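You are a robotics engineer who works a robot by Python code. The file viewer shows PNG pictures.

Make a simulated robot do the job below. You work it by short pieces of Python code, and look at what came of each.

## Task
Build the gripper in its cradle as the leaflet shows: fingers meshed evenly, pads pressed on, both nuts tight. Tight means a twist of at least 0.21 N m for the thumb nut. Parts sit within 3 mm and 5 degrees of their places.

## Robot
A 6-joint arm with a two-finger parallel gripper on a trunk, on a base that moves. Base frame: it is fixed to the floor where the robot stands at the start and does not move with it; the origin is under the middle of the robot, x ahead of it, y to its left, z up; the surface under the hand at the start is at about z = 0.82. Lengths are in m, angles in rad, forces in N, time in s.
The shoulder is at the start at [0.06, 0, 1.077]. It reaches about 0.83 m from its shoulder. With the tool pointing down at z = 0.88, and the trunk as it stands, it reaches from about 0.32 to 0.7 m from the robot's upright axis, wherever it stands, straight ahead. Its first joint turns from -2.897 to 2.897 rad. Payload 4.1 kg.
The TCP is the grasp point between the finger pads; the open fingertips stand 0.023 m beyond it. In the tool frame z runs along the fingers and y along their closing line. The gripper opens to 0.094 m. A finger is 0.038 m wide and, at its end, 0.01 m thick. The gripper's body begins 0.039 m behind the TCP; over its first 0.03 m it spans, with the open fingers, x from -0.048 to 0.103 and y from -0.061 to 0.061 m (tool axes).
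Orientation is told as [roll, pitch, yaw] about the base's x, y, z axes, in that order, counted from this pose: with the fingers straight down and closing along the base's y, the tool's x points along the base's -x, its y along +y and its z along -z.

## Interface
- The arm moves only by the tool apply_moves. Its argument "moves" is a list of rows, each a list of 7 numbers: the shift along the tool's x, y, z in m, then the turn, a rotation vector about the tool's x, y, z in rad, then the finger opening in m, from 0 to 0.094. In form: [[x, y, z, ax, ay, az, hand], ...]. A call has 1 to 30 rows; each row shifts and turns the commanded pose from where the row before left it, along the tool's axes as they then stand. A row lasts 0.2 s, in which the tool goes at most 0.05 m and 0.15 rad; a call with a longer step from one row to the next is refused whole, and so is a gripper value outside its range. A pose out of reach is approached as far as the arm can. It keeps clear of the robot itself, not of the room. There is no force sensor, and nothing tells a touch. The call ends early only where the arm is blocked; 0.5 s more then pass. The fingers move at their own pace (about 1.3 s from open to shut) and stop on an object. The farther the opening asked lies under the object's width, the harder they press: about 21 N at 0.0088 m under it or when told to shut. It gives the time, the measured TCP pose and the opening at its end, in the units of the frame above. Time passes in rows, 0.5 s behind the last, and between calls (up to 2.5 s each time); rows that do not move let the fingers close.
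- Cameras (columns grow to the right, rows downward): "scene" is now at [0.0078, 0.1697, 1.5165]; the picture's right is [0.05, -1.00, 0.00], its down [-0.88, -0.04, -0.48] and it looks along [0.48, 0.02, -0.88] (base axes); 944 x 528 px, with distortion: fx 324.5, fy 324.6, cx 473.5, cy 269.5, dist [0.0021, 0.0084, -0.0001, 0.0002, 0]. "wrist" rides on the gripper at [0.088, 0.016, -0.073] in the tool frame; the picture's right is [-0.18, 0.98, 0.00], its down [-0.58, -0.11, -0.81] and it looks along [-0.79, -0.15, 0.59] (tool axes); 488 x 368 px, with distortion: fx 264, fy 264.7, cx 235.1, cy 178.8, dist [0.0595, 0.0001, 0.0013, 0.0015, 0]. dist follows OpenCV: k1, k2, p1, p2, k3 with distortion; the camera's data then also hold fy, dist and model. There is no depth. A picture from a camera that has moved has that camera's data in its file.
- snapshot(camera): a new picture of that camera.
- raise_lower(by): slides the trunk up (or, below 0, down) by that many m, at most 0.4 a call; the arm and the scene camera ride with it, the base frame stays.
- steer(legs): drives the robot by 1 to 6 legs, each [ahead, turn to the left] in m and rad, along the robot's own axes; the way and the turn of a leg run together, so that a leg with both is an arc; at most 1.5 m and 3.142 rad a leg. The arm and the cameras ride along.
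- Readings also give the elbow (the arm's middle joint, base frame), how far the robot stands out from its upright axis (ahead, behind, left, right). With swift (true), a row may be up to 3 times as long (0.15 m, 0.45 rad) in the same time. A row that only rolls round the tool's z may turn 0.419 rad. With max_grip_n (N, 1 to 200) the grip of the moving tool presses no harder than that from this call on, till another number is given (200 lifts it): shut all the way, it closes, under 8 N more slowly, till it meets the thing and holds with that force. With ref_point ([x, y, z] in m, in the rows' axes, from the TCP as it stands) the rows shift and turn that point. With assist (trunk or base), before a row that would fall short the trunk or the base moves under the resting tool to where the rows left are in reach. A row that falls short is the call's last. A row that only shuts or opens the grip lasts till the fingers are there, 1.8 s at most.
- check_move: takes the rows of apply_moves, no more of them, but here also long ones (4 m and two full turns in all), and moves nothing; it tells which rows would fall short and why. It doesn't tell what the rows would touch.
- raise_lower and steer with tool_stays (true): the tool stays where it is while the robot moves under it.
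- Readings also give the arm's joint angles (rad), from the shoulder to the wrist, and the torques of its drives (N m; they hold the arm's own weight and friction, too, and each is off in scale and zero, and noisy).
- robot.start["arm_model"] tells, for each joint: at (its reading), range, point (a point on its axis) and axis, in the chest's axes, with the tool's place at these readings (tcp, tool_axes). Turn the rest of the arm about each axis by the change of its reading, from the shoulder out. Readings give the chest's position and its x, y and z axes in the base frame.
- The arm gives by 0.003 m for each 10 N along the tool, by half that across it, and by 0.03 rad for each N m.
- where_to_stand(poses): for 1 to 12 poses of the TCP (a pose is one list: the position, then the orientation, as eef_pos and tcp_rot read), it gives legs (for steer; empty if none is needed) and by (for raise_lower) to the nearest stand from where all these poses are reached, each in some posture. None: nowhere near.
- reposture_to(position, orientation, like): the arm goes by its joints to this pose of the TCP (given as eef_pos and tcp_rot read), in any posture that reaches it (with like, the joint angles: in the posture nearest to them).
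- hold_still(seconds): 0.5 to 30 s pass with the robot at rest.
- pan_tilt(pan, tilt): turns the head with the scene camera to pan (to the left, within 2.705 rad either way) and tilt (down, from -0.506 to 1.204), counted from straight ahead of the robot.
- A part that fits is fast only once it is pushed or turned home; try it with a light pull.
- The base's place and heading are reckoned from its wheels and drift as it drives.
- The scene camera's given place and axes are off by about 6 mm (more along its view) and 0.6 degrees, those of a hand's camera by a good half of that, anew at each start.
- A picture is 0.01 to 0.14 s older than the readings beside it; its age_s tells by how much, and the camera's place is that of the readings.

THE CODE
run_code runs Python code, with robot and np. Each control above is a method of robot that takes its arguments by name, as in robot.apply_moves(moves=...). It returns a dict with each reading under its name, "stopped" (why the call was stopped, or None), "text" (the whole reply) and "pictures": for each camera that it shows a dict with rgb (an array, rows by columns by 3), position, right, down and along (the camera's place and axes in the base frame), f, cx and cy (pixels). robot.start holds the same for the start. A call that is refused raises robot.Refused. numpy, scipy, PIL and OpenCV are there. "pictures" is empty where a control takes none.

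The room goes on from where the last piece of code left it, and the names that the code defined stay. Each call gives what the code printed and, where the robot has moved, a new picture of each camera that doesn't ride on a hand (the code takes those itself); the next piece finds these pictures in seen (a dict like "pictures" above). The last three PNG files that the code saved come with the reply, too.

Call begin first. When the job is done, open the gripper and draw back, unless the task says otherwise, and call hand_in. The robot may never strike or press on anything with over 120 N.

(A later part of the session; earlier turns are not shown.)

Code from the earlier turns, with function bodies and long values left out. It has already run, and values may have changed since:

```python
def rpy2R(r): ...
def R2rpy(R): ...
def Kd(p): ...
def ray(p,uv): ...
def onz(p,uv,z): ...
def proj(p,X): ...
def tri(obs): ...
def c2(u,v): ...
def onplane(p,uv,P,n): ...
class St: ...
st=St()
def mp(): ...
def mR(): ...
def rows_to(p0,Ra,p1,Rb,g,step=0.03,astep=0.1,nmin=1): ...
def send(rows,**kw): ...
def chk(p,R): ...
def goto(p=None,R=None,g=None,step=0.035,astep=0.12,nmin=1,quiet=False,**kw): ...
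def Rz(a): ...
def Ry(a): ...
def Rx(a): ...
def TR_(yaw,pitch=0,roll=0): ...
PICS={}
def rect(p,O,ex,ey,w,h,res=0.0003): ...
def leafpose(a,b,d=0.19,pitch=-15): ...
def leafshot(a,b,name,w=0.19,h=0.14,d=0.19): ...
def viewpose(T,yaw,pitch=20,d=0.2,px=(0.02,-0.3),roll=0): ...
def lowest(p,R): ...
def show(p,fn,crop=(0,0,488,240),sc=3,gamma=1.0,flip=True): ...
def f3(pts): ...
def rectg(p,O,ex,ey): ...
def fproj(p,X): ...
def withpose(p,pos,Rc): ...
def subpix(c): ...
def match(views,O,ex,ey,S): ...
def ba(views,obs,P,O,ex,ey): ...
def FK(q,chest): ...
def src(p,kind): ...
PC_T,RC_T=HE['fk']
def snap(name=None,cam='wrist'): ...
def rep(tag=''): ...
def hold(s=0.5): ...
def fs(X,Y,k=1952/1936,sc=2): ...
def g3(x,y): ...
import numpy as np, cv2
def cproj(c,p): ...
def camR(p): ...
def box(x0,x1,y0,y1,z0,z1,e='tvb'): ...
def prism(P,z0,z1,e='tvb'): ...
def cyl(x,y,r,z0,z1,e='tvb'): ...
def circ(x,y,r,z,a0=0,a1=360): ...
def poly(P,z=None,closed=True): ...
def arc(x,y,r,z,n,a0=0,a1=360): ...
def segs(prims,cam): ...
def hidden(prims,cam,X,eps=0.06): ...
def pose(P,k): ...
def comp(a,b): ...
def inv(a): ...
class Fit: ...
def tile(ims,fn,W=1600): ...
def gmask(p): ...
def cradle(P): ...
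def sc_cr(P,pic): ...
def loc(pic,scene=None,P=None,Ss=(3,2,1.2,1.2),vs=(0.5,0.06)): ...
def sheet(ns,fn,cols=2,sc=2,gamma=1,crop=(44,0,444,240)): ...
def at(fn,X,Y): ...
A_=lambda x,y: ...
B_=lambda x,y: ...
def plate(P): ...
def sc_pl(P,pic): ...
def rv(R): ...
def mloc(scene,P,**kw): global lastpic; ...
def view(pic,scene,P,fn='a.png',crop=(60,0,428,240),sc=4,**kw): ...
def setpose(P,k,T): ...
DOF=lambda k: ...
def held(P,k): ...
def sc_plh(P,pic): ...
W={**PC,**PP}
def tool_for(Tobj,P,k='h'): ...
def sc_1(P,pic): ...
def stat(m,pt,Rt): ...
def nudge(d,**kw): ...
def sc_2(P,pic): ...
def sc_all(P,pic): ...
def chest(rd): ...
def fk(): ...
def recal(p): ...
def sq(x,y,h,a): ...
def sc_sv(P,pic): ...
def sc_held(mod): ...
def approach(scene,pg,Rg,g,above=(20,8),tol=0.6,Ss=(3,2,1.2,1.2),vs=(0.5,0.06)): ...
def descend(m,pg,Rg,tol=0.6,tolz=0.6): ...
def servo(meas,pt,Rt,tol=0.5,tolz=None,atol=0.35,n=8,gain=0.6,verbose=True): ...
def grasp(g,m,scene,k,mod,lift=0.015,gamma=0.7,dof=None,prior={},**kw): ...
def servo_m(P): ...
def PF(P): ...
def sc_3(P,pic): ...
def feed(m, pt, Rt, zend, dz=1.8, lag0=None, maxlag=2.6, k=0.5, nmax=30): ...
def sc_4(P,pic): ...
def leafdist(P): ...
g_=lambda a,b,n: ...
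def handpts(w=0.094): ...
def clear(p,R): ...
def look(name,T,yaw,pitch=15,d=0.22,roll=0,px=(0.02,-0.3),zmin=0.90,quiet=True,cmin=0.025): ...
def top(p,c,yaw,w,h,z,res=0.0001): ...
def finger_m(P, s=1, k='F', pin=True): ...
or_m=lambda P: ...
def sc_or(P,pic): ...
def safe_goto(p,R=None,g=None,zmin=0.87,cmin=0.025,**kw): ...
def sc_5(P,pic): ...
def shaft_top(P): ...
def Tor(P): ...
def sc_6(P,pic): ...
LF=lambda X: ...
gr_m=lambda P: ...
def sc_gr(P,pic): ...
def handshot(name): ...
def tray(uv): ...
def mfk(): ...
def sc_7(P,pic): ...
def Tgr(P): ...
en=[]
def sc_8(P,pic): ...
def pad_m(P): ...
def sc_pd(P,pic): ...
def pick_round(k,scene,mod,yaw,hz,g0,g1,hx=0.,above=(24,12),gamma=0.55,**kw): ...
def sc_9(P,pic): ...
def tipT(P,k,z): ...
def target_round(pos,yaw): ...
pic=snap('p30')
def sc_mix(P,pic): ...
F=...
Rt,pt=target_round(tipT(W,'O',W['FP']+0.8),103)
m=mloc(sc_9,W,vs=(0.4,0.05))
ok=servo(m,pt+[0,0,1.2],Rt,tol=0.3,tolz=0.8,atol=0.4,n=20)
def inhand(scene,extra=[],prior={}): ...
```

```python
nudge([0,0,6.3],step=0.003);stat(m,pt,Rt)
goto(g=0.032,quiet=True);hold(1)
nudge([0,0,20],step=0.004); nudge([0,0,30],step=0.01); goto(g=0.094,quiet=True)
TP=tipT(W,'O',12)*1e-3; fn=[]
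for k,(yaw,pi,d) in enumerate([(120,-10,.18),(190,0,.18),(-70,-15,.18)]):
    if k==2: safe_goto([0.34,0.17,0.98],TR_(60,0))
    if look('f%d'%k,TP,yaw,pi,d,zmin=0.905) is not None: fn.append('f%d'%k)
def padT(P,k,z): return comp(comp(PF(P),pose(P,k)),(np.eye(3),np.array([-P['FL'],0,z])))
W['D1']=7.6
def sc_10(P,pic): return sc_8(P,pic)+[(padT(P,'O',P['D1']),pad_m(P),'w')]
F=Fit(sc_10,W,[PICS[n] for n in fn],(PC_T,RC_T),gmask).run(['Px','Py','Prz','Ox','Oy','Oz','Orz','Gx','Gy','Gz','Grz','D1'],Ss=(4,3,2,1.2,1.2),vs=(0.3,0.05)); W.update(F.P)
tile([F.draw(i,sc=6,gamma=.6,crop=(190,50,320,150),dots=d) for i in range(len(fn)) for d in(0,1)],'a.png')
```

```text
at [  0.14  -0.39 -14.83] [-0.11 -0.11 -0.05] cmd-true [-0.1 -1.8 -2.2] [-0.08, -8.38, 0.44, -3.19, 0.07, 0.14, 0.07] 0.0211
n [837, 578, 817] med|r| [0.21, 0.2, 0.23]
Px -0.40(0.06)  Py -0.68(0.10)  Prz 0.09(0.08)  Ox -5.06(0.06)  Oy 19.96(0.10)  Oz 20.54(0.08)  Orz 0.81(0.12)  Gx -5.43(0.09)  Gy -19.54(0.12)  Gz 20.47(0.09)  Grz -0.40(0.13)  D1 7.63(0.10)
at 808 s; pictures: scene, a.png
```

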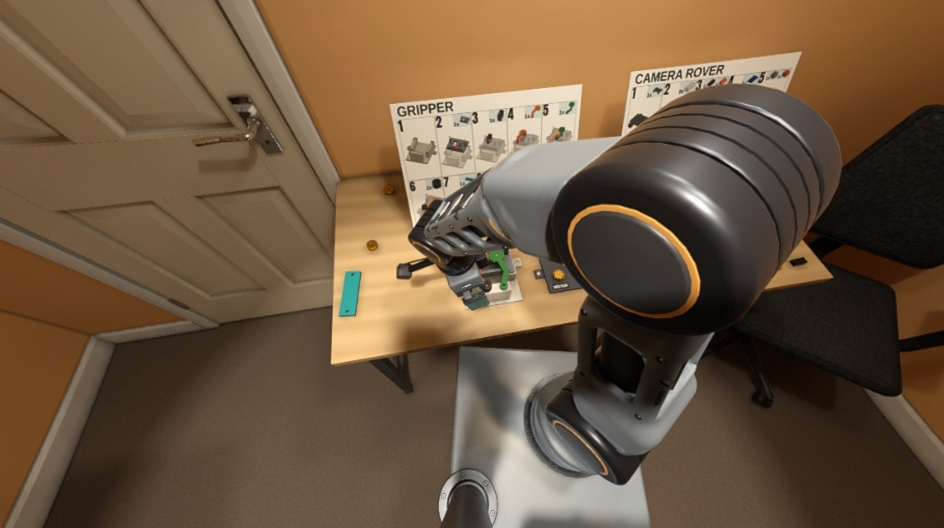

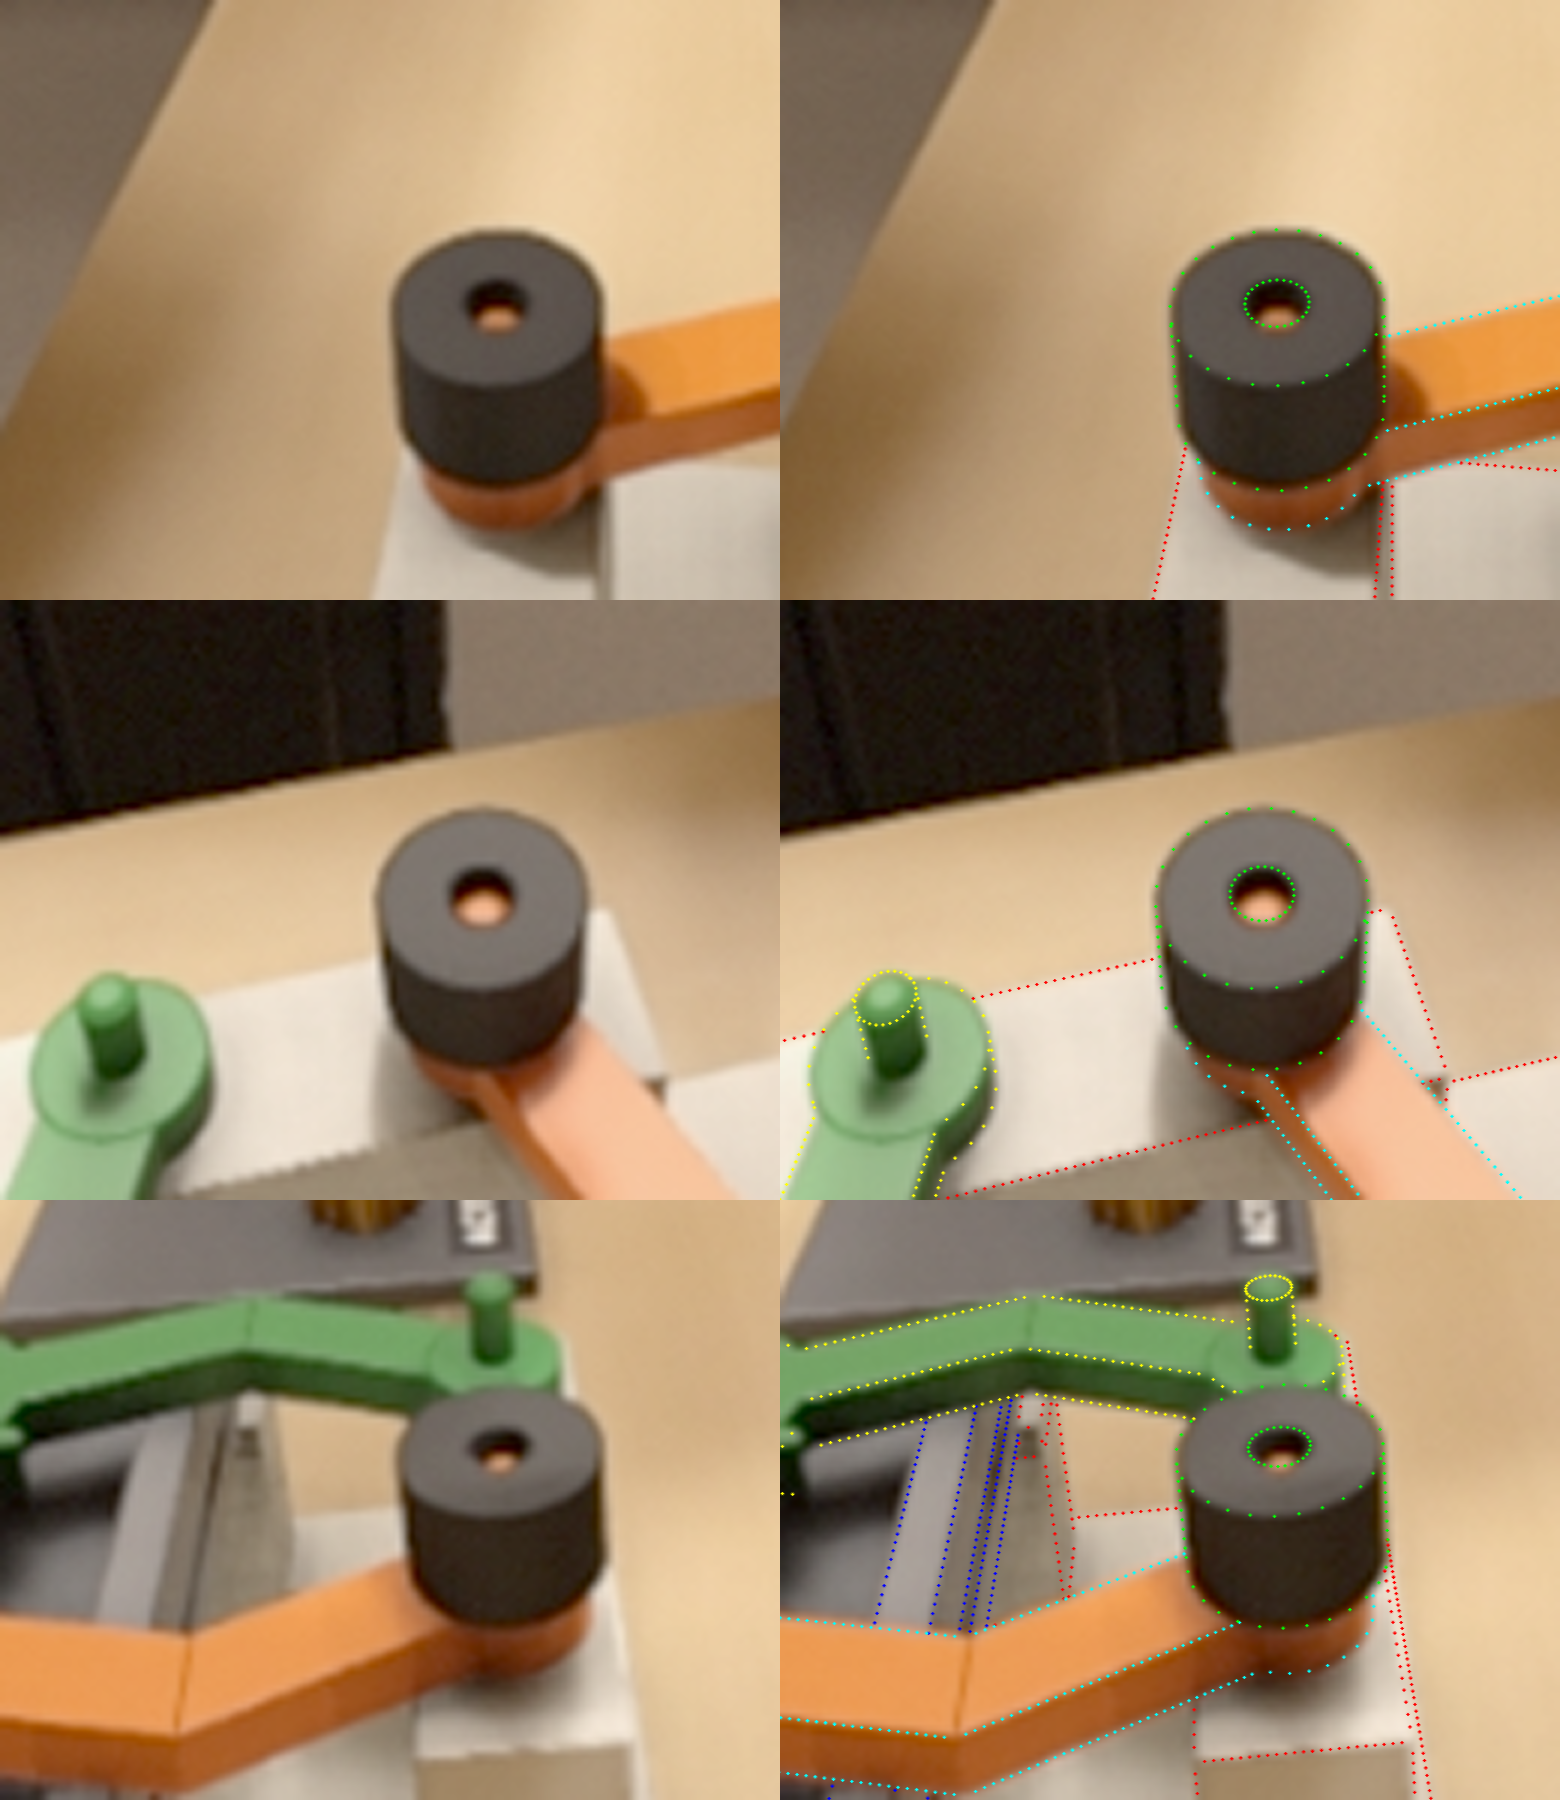

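```python
def sc_11(P,pic): return sc_10(P,pic)
Rg=TR_(103); pg=padT(W,'O',W['D1'])[1]+[0,0,27.5]
safe_goto([pg[0]*1e-3,pg[1]*1e-3,0.97],TR_(20,0),g=0.034,zmin=0.9); safe_goto(st.p,Rg)
m=approach(sc_10,pg,Rg,0.034,above=(24,12),tol=0.8)
nudge([0,0,-6],step=0.003); descend(m,pg,Rg,tol=0.45,tolz=0.8)
goto(g=0.008,quiet=True);hold(1); e0=stat(m,pg,Rg); pa=lastpic
nudge([0,0,3.2],step=0.001); hold(.5); rep(); pb=snap()
def crop(p,c,sc=6,gamma=0.6): return cv2.resize((255*(p['rgb'][c[1]:c[3],c[0]:c[2]][::-1,::-1]/255.)**gamma).astype(np.uint8),None,fx=sc,fy=sc,interpolation=cv2.INTER_CUBIC)
tile([crop(p,(140,70,270,170)) for p in(pa,pb)],'a.png')
```

```text
servo 1 err [ 0.17 -0.09  0.66] [-0.34  0.37  0.06] cmd-true [ 0.3 -1.9  0. ]
 servo 0 err [ 0.05  0.56 -0.19] [-0.39  0.35  0.1 ] cmd-true [ 0.2 -1.2 -0.2]
 servo 1 err [-0.16 -0.19  0.16] [ 0.16 -0.18  0.06] cmd-true [ 0.  -1.3  0.5]
at [ 0.19  0.27 -0.27] [-0.1  0.2 -0.1] cmd-true [-0.3 -1.4  0.6] [0.02, -9.51, 0.45, -4.37, 0.02, -0.03, 0.06] 0.0209
 fk [0.3143 0.1496 0.9161] err [-1.   2.3  0.4] rot [ 0.24 -0.33 -0.07] w 0.0209 q [-0.532, 0.223, 0.0, 2.428, -0.005, 0.494, -1.26] tq [0.0, -9.48, 0.2, -4.61, 0.02, -0.04, 0.02]
at 828 s; pictures: scene, a.png
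```

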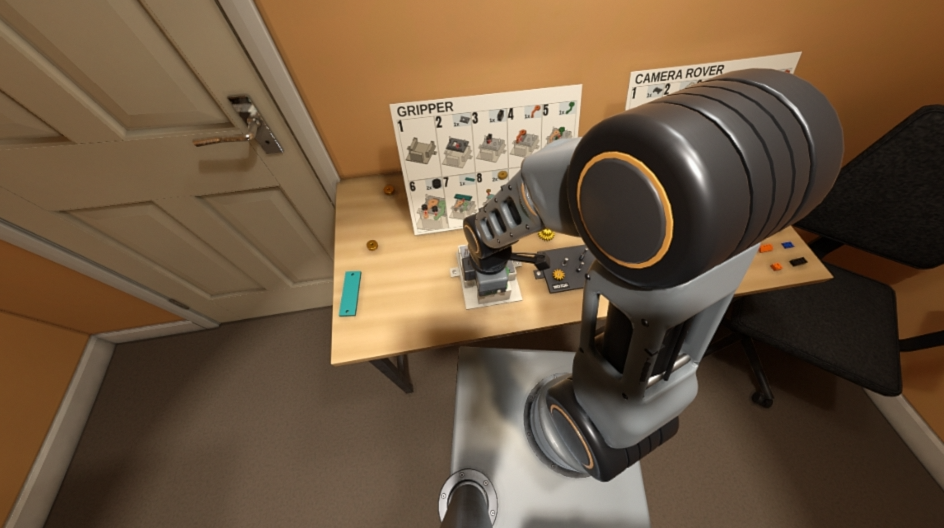

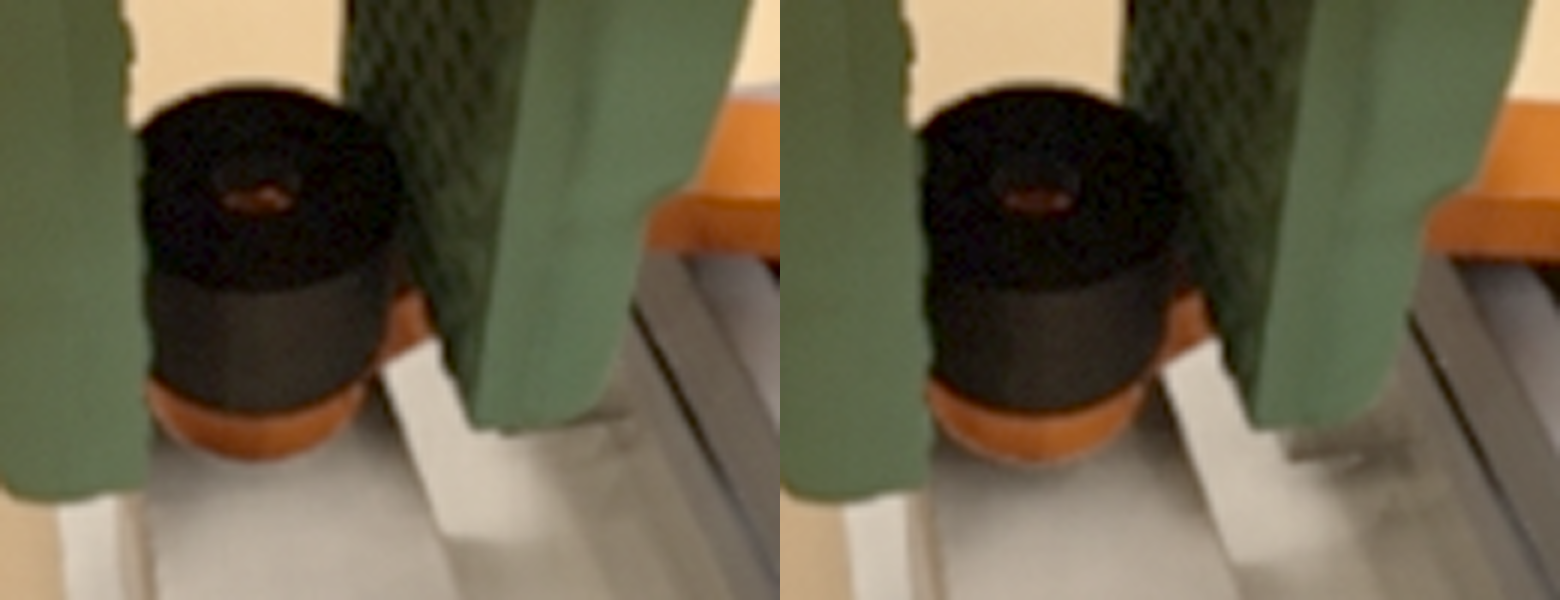

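```python
nudge([0,0,-3.4],step=0.0012); stat(m,pg,Rg)
nudge([0,0,-3],step=0.001); stat(m,pg,Rg)
nudge([0,0,2.4]); stat(m,pg,Rg)
goto(g=0.032,quiet=True);hold(1)
nudge([0,0,20],step=0.004); nudge([0,0,40],step=0.01); goto(g=0.094,quiet=True)
safe_goto([0.38,0.0,0.99],TR_(60,0)); safe_goto([0.39,-0.23,0.95],TR_(60,0))
PD=np.array([0.399,-0.243,0.828]); dn2=[]
for k,(yaw,pi,d) in enumerate([(70,10,.19),(0,10,.19),(-70,10,.19)]):
    if look('pe%d'%k,PD,yaw,pi,d,zmin=0.865) is not None: dn2.append('pe%d'%k)
sheet(dn2,'a.png',cols=2,sc=2,gamma=0.6)
```

```text
at [-0.85  0.39  0.23] [-0.09  0.14 -0.1 ] cmd-true [ 0.8 -1.5 -0.1] [0.21, -9.52, 0.41, -4.23, -0.02, 0.04, 0.1] 0.0209
at [ 0.24  1.24 -0.54] [-0.15  0.1  -0.18] cmd-true [-0.3 -2.3 -2.3] [0.12, -7.15, 0.24, -3.39, -0.01, -0.23, 0.0] 0.0209
at [ 0.18  0.41 -0.27] [-0.11  0.19 -0.15] cmd-true [-0.2 -1.5 -0.2] [0.29, -9.11, 0.4, -4.19, -0.01, 0.02, 0.08] 0.0209
at 853 s; pictures: scene, a.png
```

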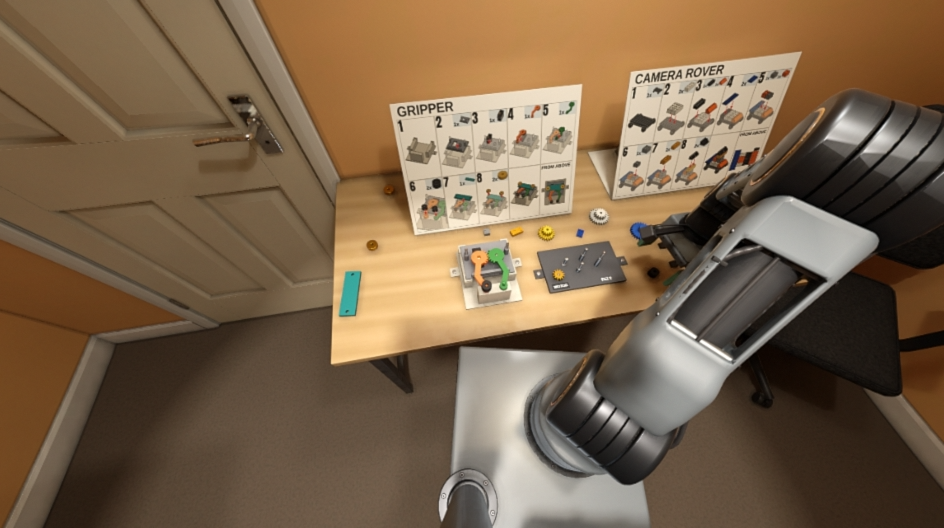

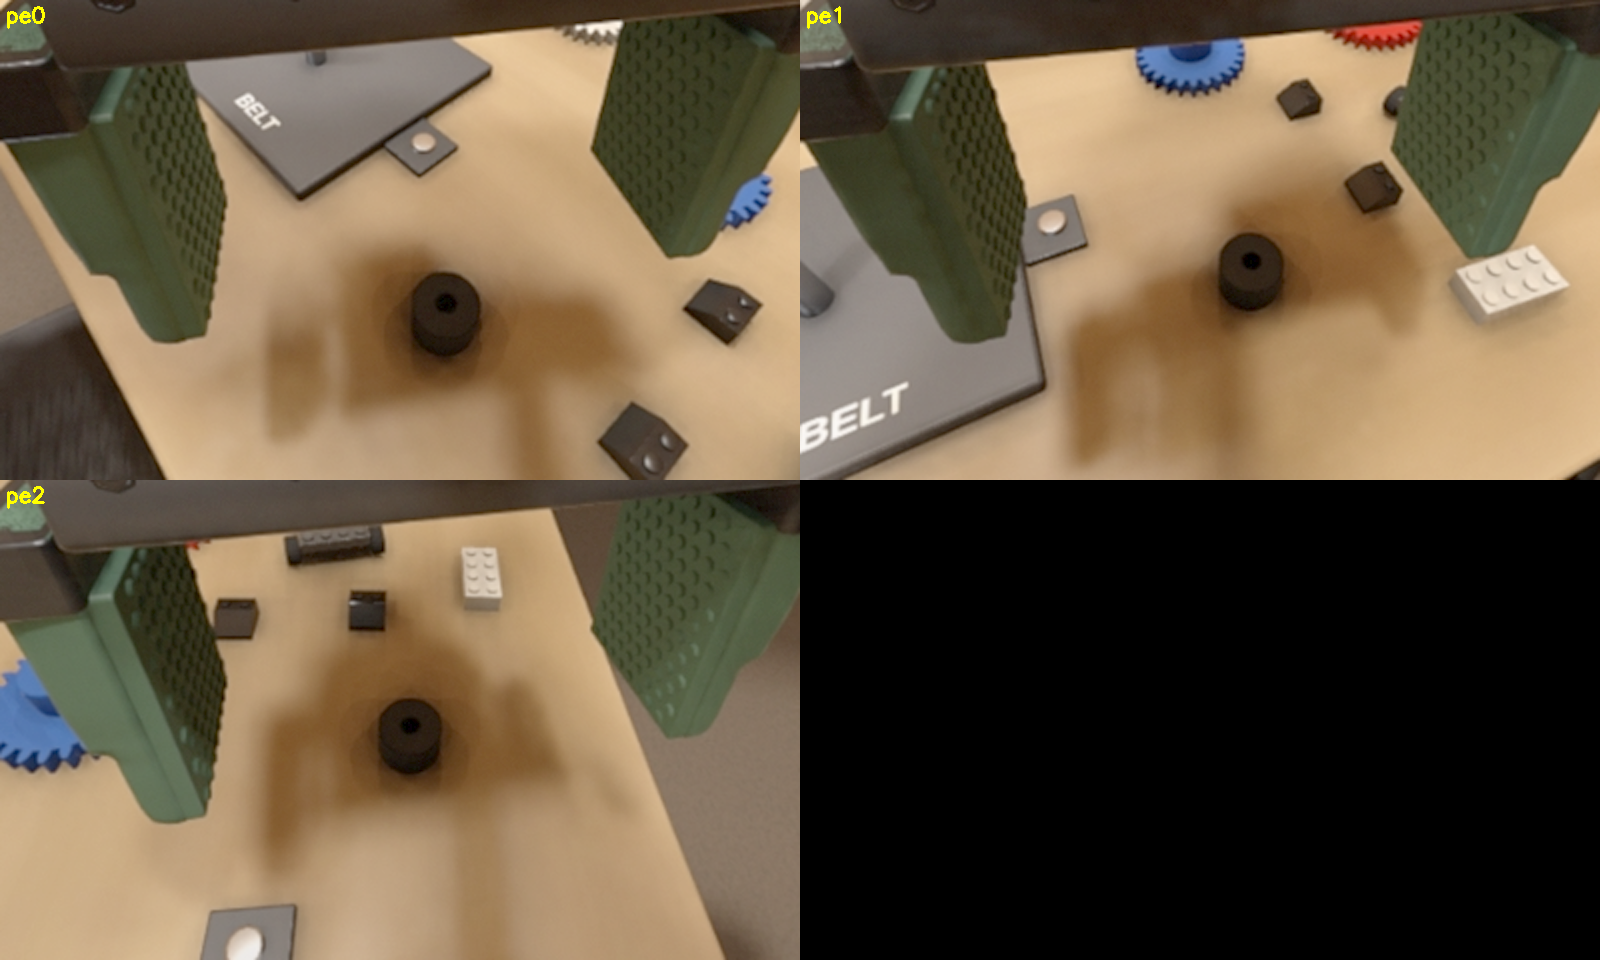

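```python
X,e=tri([A_(446,302),A_(1251,260),A_(410,725)]); print(X,np.abs(e).max())
W.update(Dx=X[0]*1e3,Dy=X[1]*1e3,Dz=820.2,Drz=-70.)
F=Fit(sc_pd,W,[PICS[n] for n in dn2],(PC_T,RC_T),gmask).run(['Dx','Dy','Dz','DR','Dh'],Ss=(3,2,1.5,1.2),vs=(0.3,0.05),prior=dict(Dz=0.5))
F=Fit(sc_pd,W,[PICS[n] for n in dn2],(PC_T,RC_T),gmask).run(['Dx','Dy','Dz'],Ss=(3,2,1.5,1.2),vs=(0.3,0.05),prior=dict(Dz=0.5)); W.update(F.P)
m=pick_round('D',sc_pd,pad_m,-70,-26.5,0.036,0.0)
grasp(0.005,m,sc_pd,'D',pad_m,dof=['hx','hy','hz','hry'],prior=dict(hry=0.5,hz=0.25),gamma=0.55)
W.update(hrx=0.,hrz=0.)
def sc_12(P,pic): return sc_10(P,pic)+[(held(P,'h'),pad_m(P),'t')]
Rt,pt=target_round(tipT(W,'G',W['FP']+0.8),103); print(pt)
goto(st.p+[0,0,0.06],step=0.012,quiet=True)
safe_goto([0.38,-0.12,0.99],TR_(0,0),zmin=0.89); safe_goto([pt[0]*1e-3,pt[1]*1e-3,0.98],Rt)
print(chk(pt*1e-3-[0,0,0.025],Rt))
goto(pt*1e-3+[0,0,0.022],Rt,step=0.01,quiet=True);hold(1)
pic=snap('q30')
F=Fit(sc_12,W,[pic],(PC_T,RC_T),gmask).run(['hx','hy','hz','Gx','Gy','Orz','Grz','Ox'],Ss=(4,3,2,1.2,1.2),prior=dict(hz=0.15,Gx=.3,Gy=.3,Ox=.5)); print(F.d); rep(); W.update(F.P)
view(pic,sc_12,W,gamma=0.6,fn='b.png')
```

```text
[ 0.4038 -0.2531  0.8338] 0.5
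n [68, 72, 70] med|r| [0.12, 0.12, 0.13]
Dx 403.74(0.23)  Dy -253.15(0.21)  Dz 819.99(0.40)  DR 10.91(0.10)  Dh 13.66(0.47)
n [72, 72, 71] med|r| [0.13, 0.12, 0.21]
Dx 403.66(0.22)  Dy -253.14(0.21)  Dz 820.08(0.34)
 servo 1 err [-0.5   0.03  0.84] [-0.19 -0.17 -0.12] cmd-true [-0.6 -0.6  1.4]
 servo 1 err [ 0.26  0.1  -0.04] [-0.13 -0.08 -0.12] cmd-true [-0.3 -2.4  1.4]
 servo 0 err [ 0.34  0.21 -0.63] [-0.1  -0.03 -0.12] cmd-true [-0.2 -2.3  1.2]
gripped fk [ 0.4037 -0.2532  0.8474] err [ 0.6  2.4 -1. ] rot [ 0.45 -0.25  0.12] w 0.0198 q [0.637, 0.682, 0.0, 1.927, 0.002, 0.534, 0.581] tq [0.11, -15.67, 0.41, -4.76, 0.04, -0.02, 0.04]
before [np.float64(0.0), np.float64(0.39), np.float64(-27.13), np.float64(-0.0), np.float64(-0.1), np.float64(-0.12)]
n [18] med|r| [0.15]
hx 0.44(0.29)  hy 0.11(0.39)  hz -27.14(0.24)  hry -0.14(0.48)
[323.5782 111.0094 922.1859]
every row is in reach
n [919] med|r| [0.25]
hx 0.33(0.20)  hy 0.13(0.24)  hz -27.15(0.15)  Gx -5.26(0.09)  Gy -19.71(0.09)  Orz 1.10(0.74)  Grz -0.31(0.13)  Ox -4.99(0.24)
[array([-0.8296, -0.0989, -0.5721, -0.0141,  0.088 ,  0.0088])]
 fk [0.3251 0.1111 0.9471] err [1.5 0.1 2.9] rot [ 0.49 -0.42 -0.45] w 0.0198 q [-0.394, 0.101, 0.0, 2.45, 0.005, 0.581, -1.4] tq [0.19, -8.13, 0.33, -5.03, 0.02, -0.06, 0.05]
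at 878 s; pictures: scene, a.png, b.png
```

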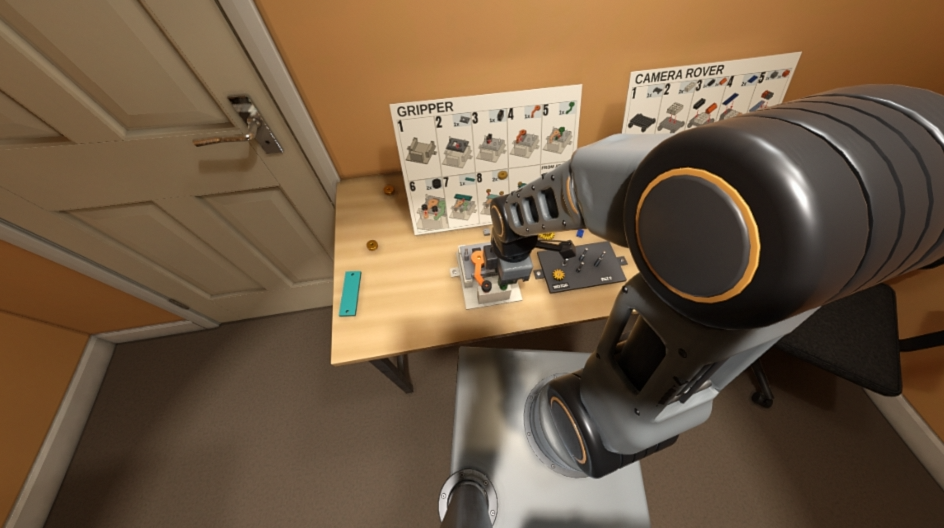

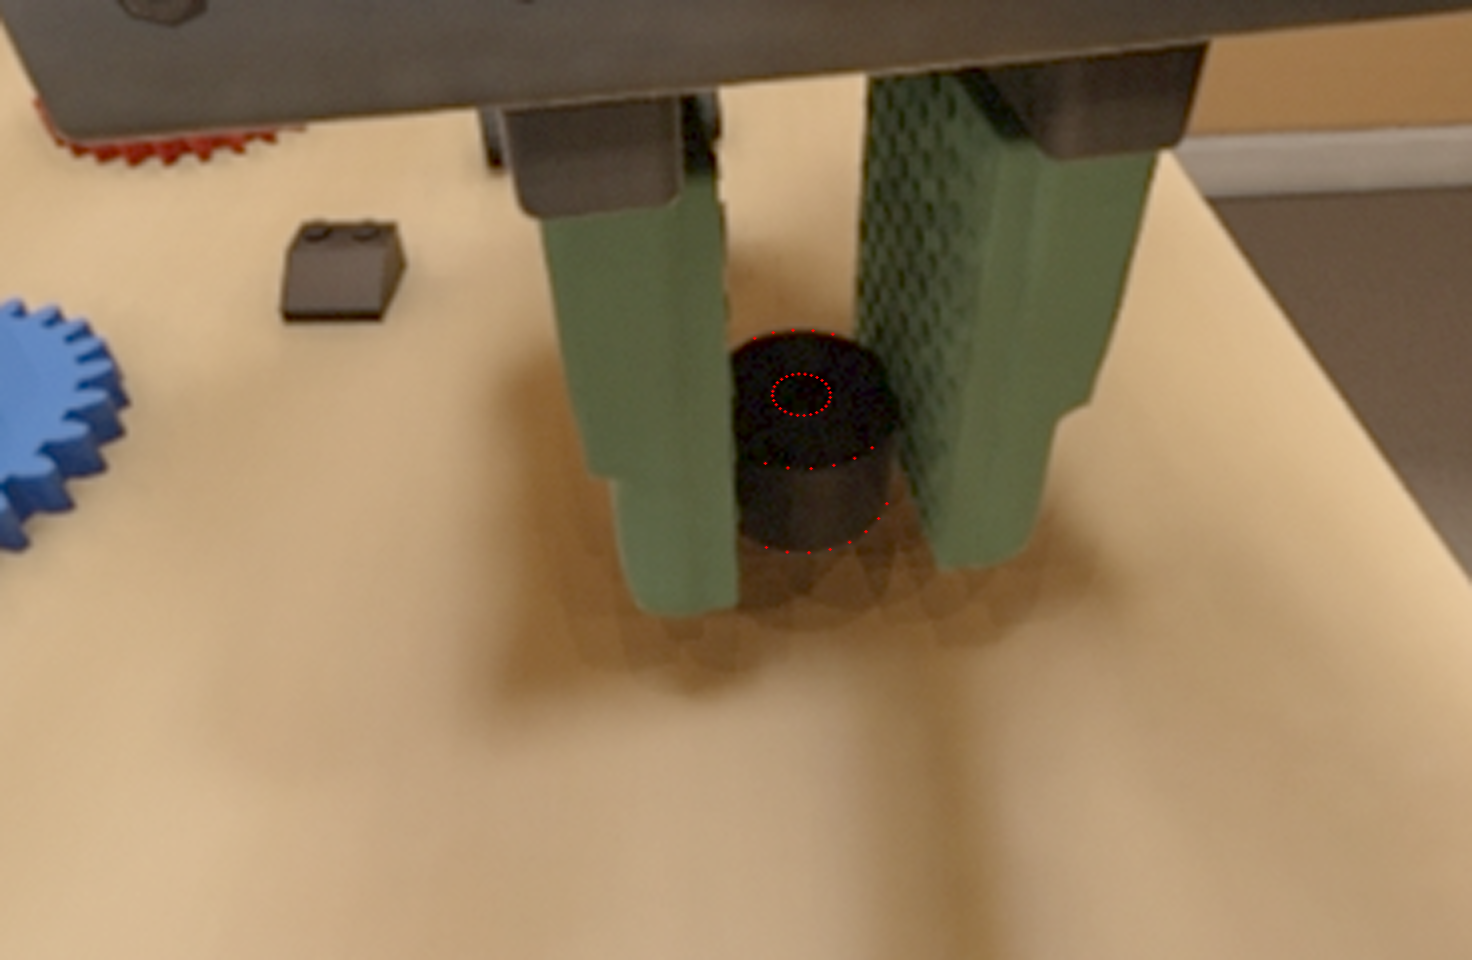

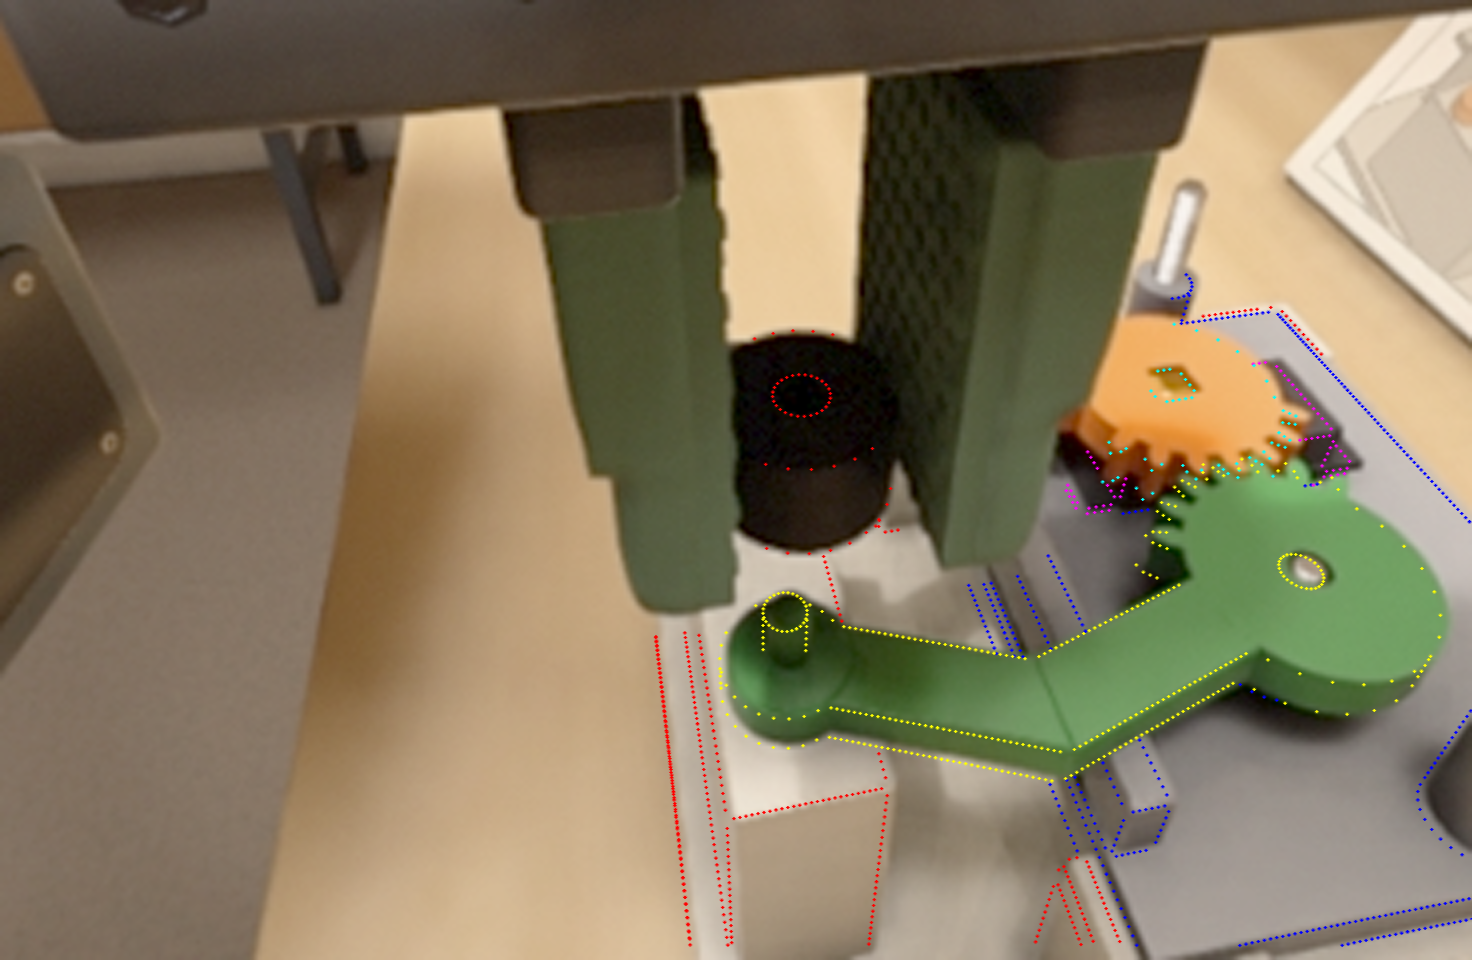

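```python
pic['d']=F.d[0]
F=Fit(sc_12,W,[pic],(PC_T,RC_T),gmask).run(['Oz','Ory','Ox','Vz','Vx'],Ss=(5,4,3,2,1.2,1.2),prior=dict(Ox=.5,Vx=.5,Ory=2)); print(F.d)
tile([F.draw(0,crop=(60,50,230,200),sc=4,gamma=0.6,dots=d) for d in(0,1)],'a.png')
```

```text
n [919] med|r| [0.25]
Oz 20.86(0.24)  Ory -0.29(0.87)  Ox -5.12(0.22)  Vz -19.23(0.29)  Vx 4.24(0.25)
[array([-0.8391, -0.1345, -0.5173,  0.0015,  0.0881,  0.0058])]
at 878 s; pictures: a.png
```

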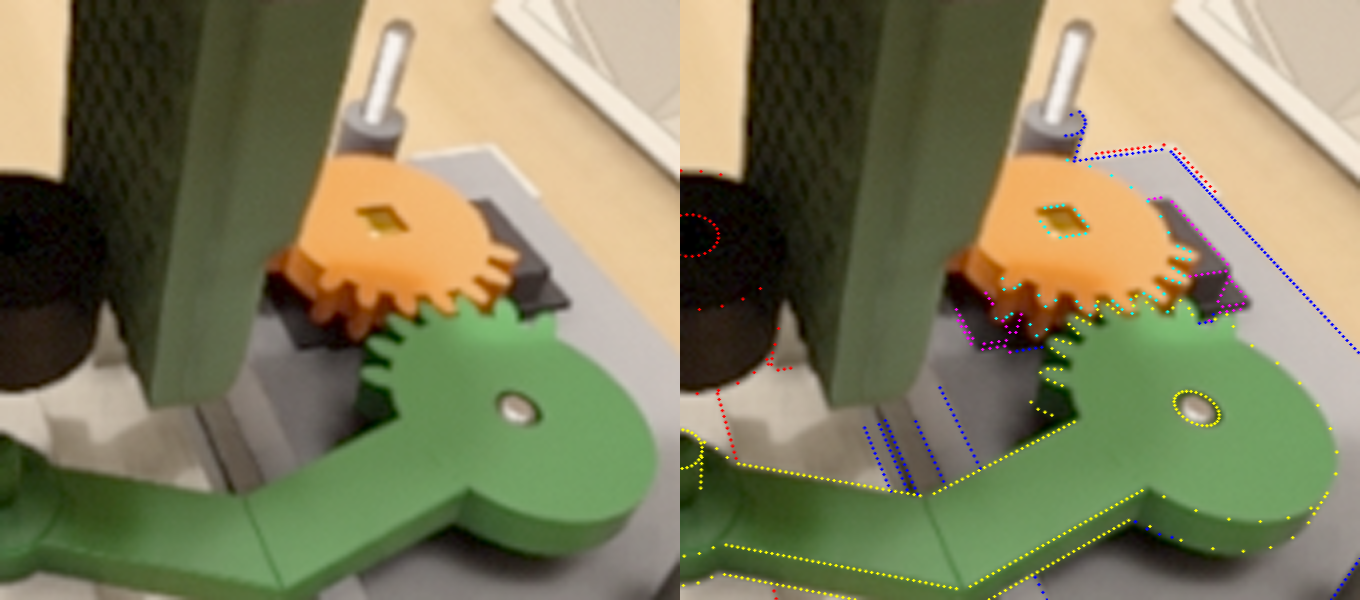

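```python
W.update(hy=0.03,Orz=0.8)
Rt,pt=target_round(tipT(W,'G',W['FP']+0.8),103); print(pt)
m=mloc(sc_12,W,vs=(0.45,0.05))
servo(m,pt+[0,0,18],Rt,tol=0.7,tolz=1.5,atol=0.35,n=5)
for a in (11,5):
    nudge([0,0,-6.5],step=0.004); servo(m,pt+[0,0,a],Rt,tol=0.7,tolz=1.5,atol=0.35,n=5)
view(lastpic,sc_12,W,gamma=0.6,fn='b.png')
ok=servo(m,pt+[0,0,1.2],Rt,tol=0.3,tolz=0.8,atol=0.4,n=20)
stat(m,pt,Rt)
if ok:
    done,e=feed(m,pt,Rt,-11.3,dz=1.2,maxlag=2.4); print(done,e)
    if e[2]<-10.3:
        for i in range(4):
            nudge([0,0,-1.6]); e=stat(m,pt,Rt)
view(lastpic,sc_12,W,gamma=0.6)
```

```text
[323.7063 110.8635 922.199 ]
 servo 2 err [ 0.29 -0.57 -0.68] [ 0.06  0.25 -0.09] cmd-true [ 0.1 -0.7 -2.3]
 servo 0 err [ 0.13  0.27 -0.82] [ 0.06 -0.17 -0.1 ] cmd-true [-0.1  0.1 -2. ]
 servo 1 err [ 0.22  0.05 -0.36] [ 0.06 -0.17 -0.1 ] cmd-true [ 0.2 -0.6 -2. ]
 servo 12 err [ 0.27 -0.05  0.24] [ 0.08 -0.24 -0.1 ] cmd-true [ 0.4 -1.1 -1.4]
at [-0.25  0.12  0.95] [-0.02  0.25  0.1 ] cmd-true [ 0.2 -1.1 -1.3] [0.13, -8.87, 0.32, -4.6, 0.01, -0.04, 0.06] 0.0198
at [-0.09  1.52 -0.2 ] [0.02 0.15 0.12] cmd-true [ 0.1 -2.5 -1.4] [0.18, -8.66, 0.3, -4.45, 0.01, -0.04, 0.04] 0.0198
at [-0.32  0.59 -1.37] [0.02 0.16 0.13] cmd-true [ 0.3 -2.4 -1.4] [0.13, -9.08, 0.32, -4.54, 0.0, -0.02, 0.07] 0.0198
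at [-0.34 -0.09 -1.29] [-0.03  0.25  0.03] cmd-true [ 0.5 -2.  -2.7] [0.22, -8.91, 0.28, -4.55, 0.02, -0.01, 0.05] 0.0198
at [ 0.77 -0.04 -3.17] [-0.04  0.17  0.01] cmd-true [-0.4 -2.  -2. ] [0.19, -8.85, 0.46, -4.62, -0.01, -0.12, 0.06] 0.0198
at [ 0.73 -0.05 -4.26] [-0.04  0.17  0.08] cmd-true [-0.8 -2.  -2.1] [0.15, -8.86, 0.45, -4.5, 0.0, -0.08, 0.05] 0.0198
at [-0.22  0.29 -5.3 ] [-0.04  0.18  0.  ] cmd-true [-0.2 -2.4 -2.3] [0.2, -9.01, 0.34, -4.39, 0.0, 0.0, 0.07] 0.0198
at [-0.27 -0.63 -6.31] [-0.05  0.18  0.04] cmd-true [-0.  -1.6 -2.5] [0.1, -8.94, 0.27, -4.31, 0.01, 0.04, 0.07] 0.0198
at [-0.19 -0.42 -7.95] [-0.05  0.22 -0.03] cmd-true [ 0.  -1.5 -2. ] [0.03, -9.26, 0.4, -4.33, 0.0, 0.0, 0.07] 0.0198
at [ 0.75 -0.56 -9.11] [-0.04  0.16 -0.02] cmd-true [-0.9 -1.1 -2.1] [0.15, -9.36, 0.43, -4.43, -0.01, -0.03, 0.06] 0.0198
at [ -0.25  -0.31 -10.2 ] [-0.04  0.13 -0.03] cmd-true [-0.3 -1.1 -2.2] [0.1, -9.21, 0.35, -4.42, 0.01, 0.0, 0.05] 0.0198
at [ -0.06  -0.86 -10.75] [-0.07  0.08  0.07] cmd-true [-0.3 -0.4 -2.7] [0.05, -8.28, 0.36, -3.74, 0.09, 0.03, 0.07] 0.0198
at [  0.22  -0.16 -10.76] [-0.14  0.16 -0.01] cmd-true [-0.6 -0.7 -3.7] [-0.27, -7.68, 0.43, -3.61, 0.14, -0.16, 0.05] 0.0198
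at [  0.03   0.14 -10.97] [-0.08 -0.05 -0.13] cmd-true [-0.5 -1.  -4.5] [-0.73, -6.75, 0.46, -2.52, 0.24, 0.03, 0.01] 0.0198
contact, lag -3.2
False [  0.0279   0.1416 -10.9716]
at [  0.08  -0.02 -10.97] [ 0.   -0.02 -0.  ] cmd-true [-0.6 -0.8 -6.1] [-0.05, -5.36, 0.37, -2.39, 0.01, -0.28, 0.01] 0.0198
at [  0.07   0.02 -11.05] [-0.02 -0.12 -0.01] cmd-true [-0.6 -0.8 -7.6] [-0.18, -3.64, 0.43, -0.9, 0.1, -0.09, 0.02] 0.0198
at [  0.17   0.34 -11.18] [-0.1  -0.05 -0.05] cmd-true [-0.7 -1.2 -9.1] [-0.93, -2.87, 0.34, -0.83, 0.34, -0.27, 0.02] 0.0197
at [  0.33   0.46 -11.64] [ 0.06 -0.02  0.06] cmd-true [ -0.8  -1.3 -10.3] [0.12, -1.83, 0.3, -0.6, 0.07, -0.56, 0.06] 0.0198
at 910 s; pictures: scene, b.png, a.png
```

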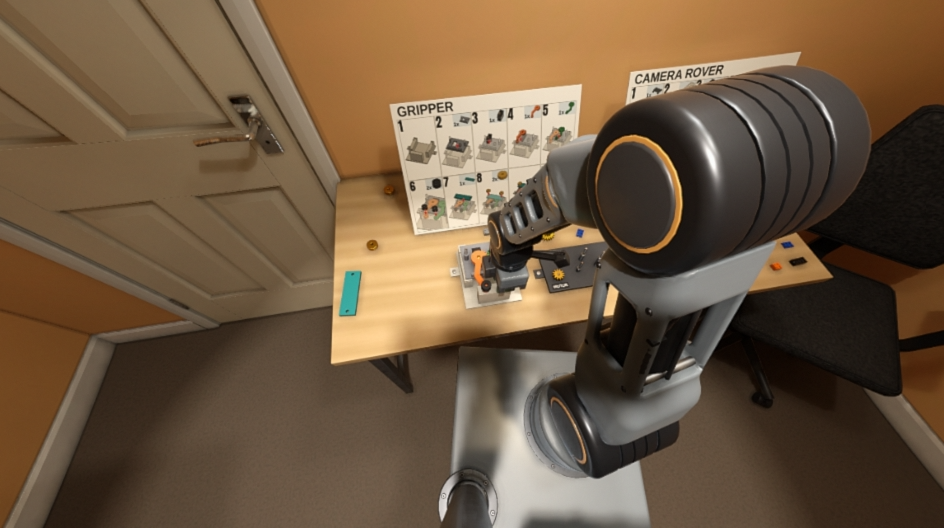

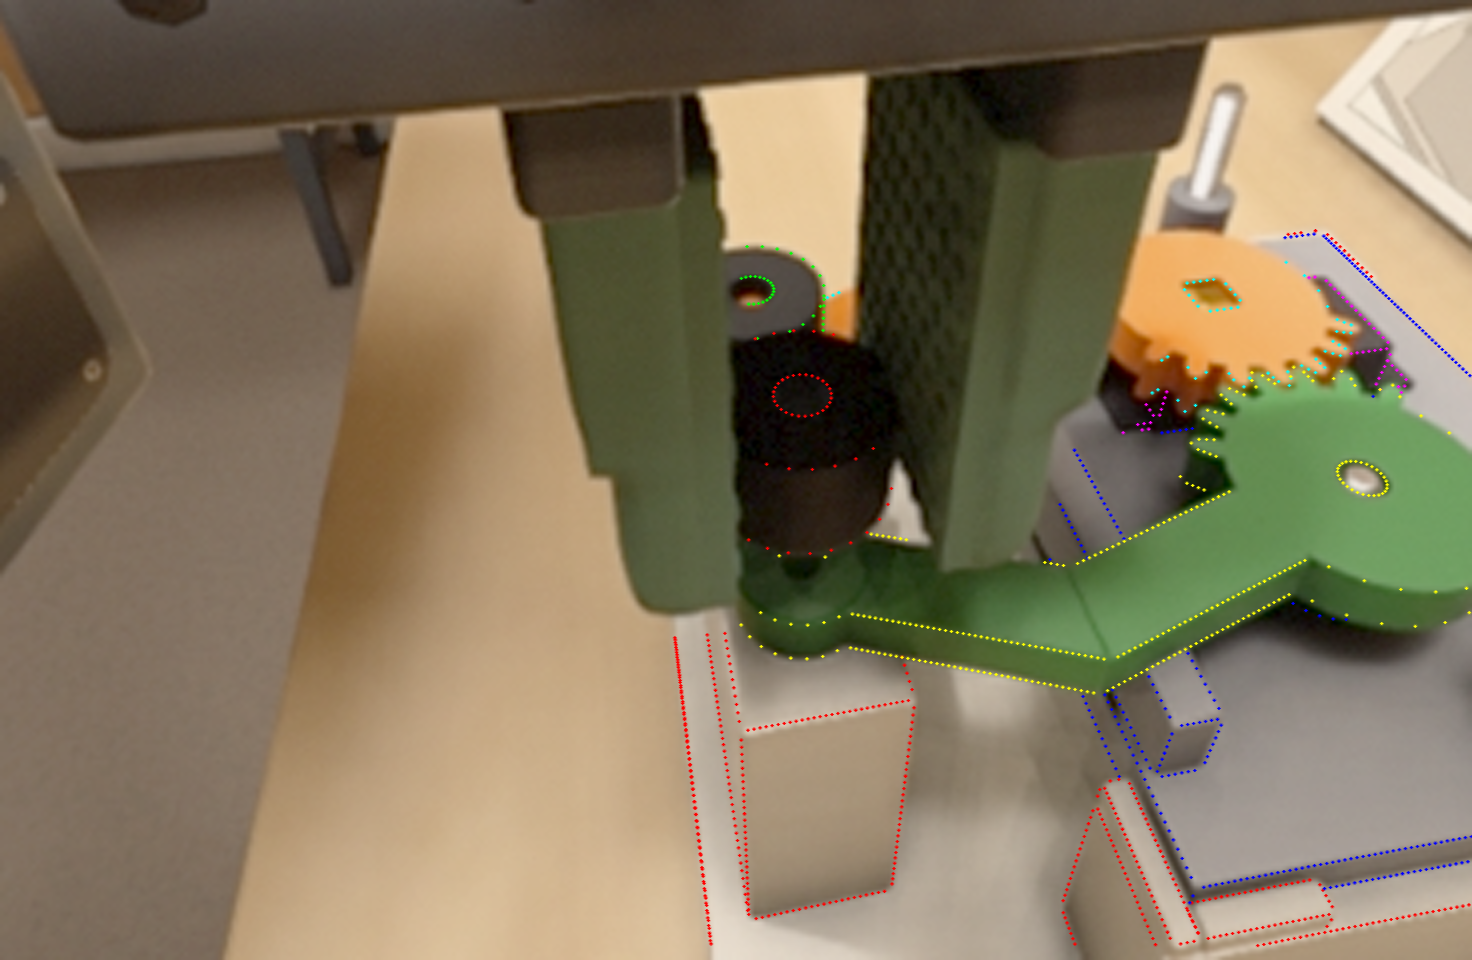

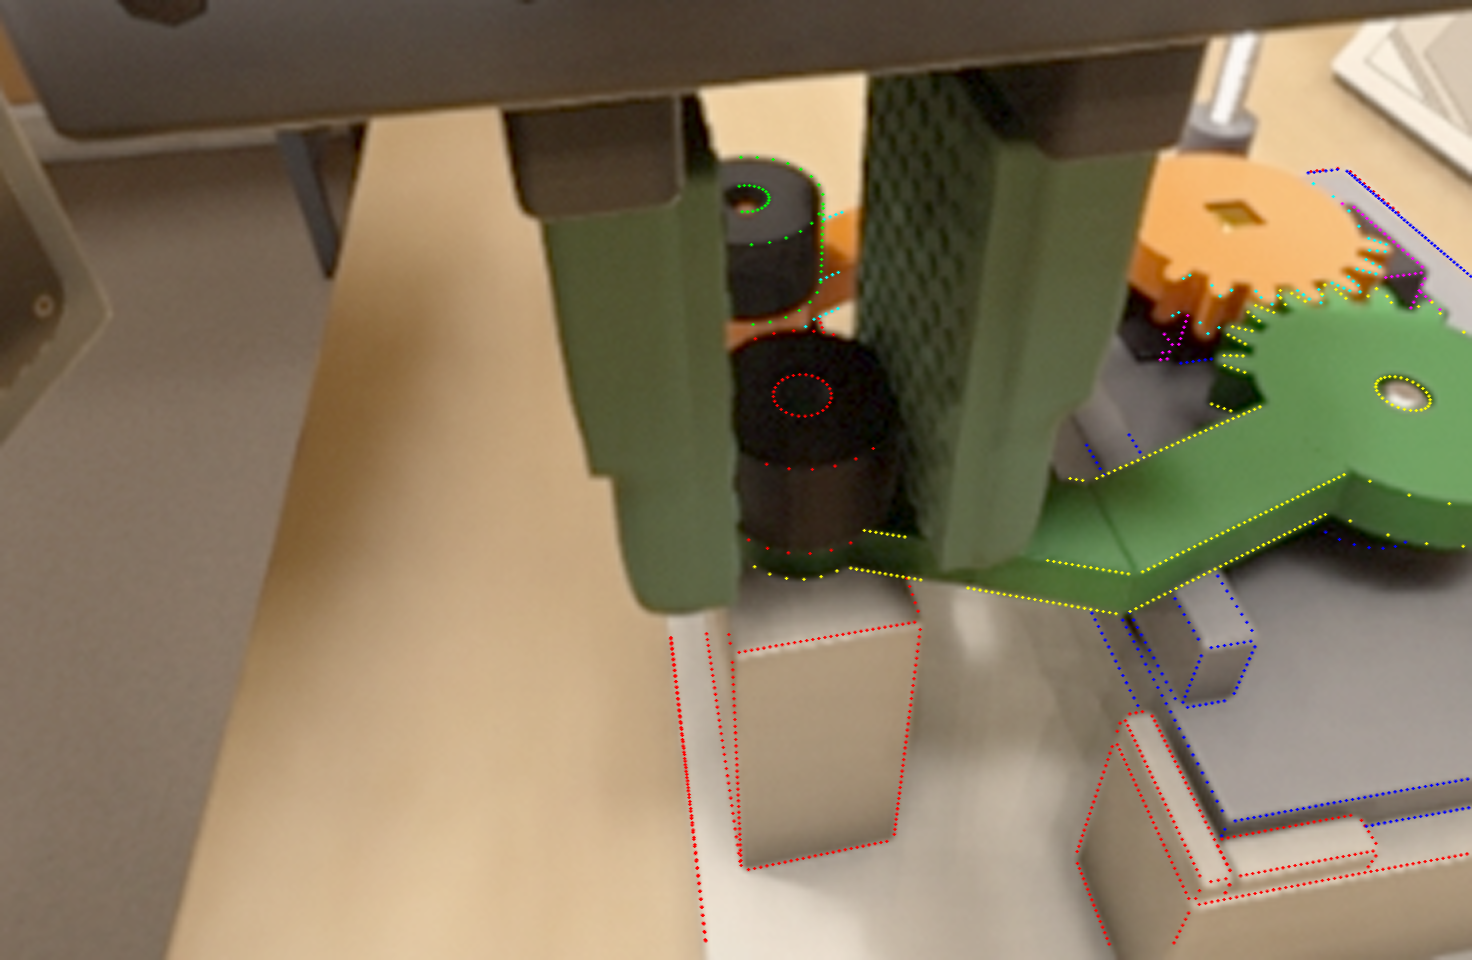

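```python
nudge([0,0,8.3],step=0.003); stat(m,pt,Rt); pa=lastpic
nudge([0,0,3.0],step=0.001); hold(.5); rep(); pb=snap(); print((pb['fp']-pa['fp'])*1e3)
tile([crop(p,(140,60,270,170),gamma=0.45) for p in(pa,pb)],'a.png')
nudge([0,0,-3.0],step=0.001); stat(m,pt,Rt)
```

```text
at [  0.31   0.48 -11.27] [0.05 0.16 0.07] cmd-true [-0.8 -1.3 -2.3] [0.1, -8.65, 0.22, -4.38, 0.01, -0.07, 0.07] 0.0198
 fk [0.3244 0.1111 0.9147] err [1.  1.2 3.1] rot [ 0.53 -0.29 -0.11] w 0.0198 q [-0.398, 0.209, 0.0, 2.457, -0.005, 0.478, -1.398] tq [0.29, -8.91, 0.28, -4.56, 0.0, -0.02, 0.05]
[ 0.2526 -0.5237  3.1537]
at [ -0.22   1.15 -10.76] [-0.02  0.13 -0.01] cmd-true [-0.3 -2.  -2.8] [-0.04, -9.34, 0.37, -4.44, 0.03, -0.06, 0.01] 0.0198
at 915 s; pictures: scene, a.png
```

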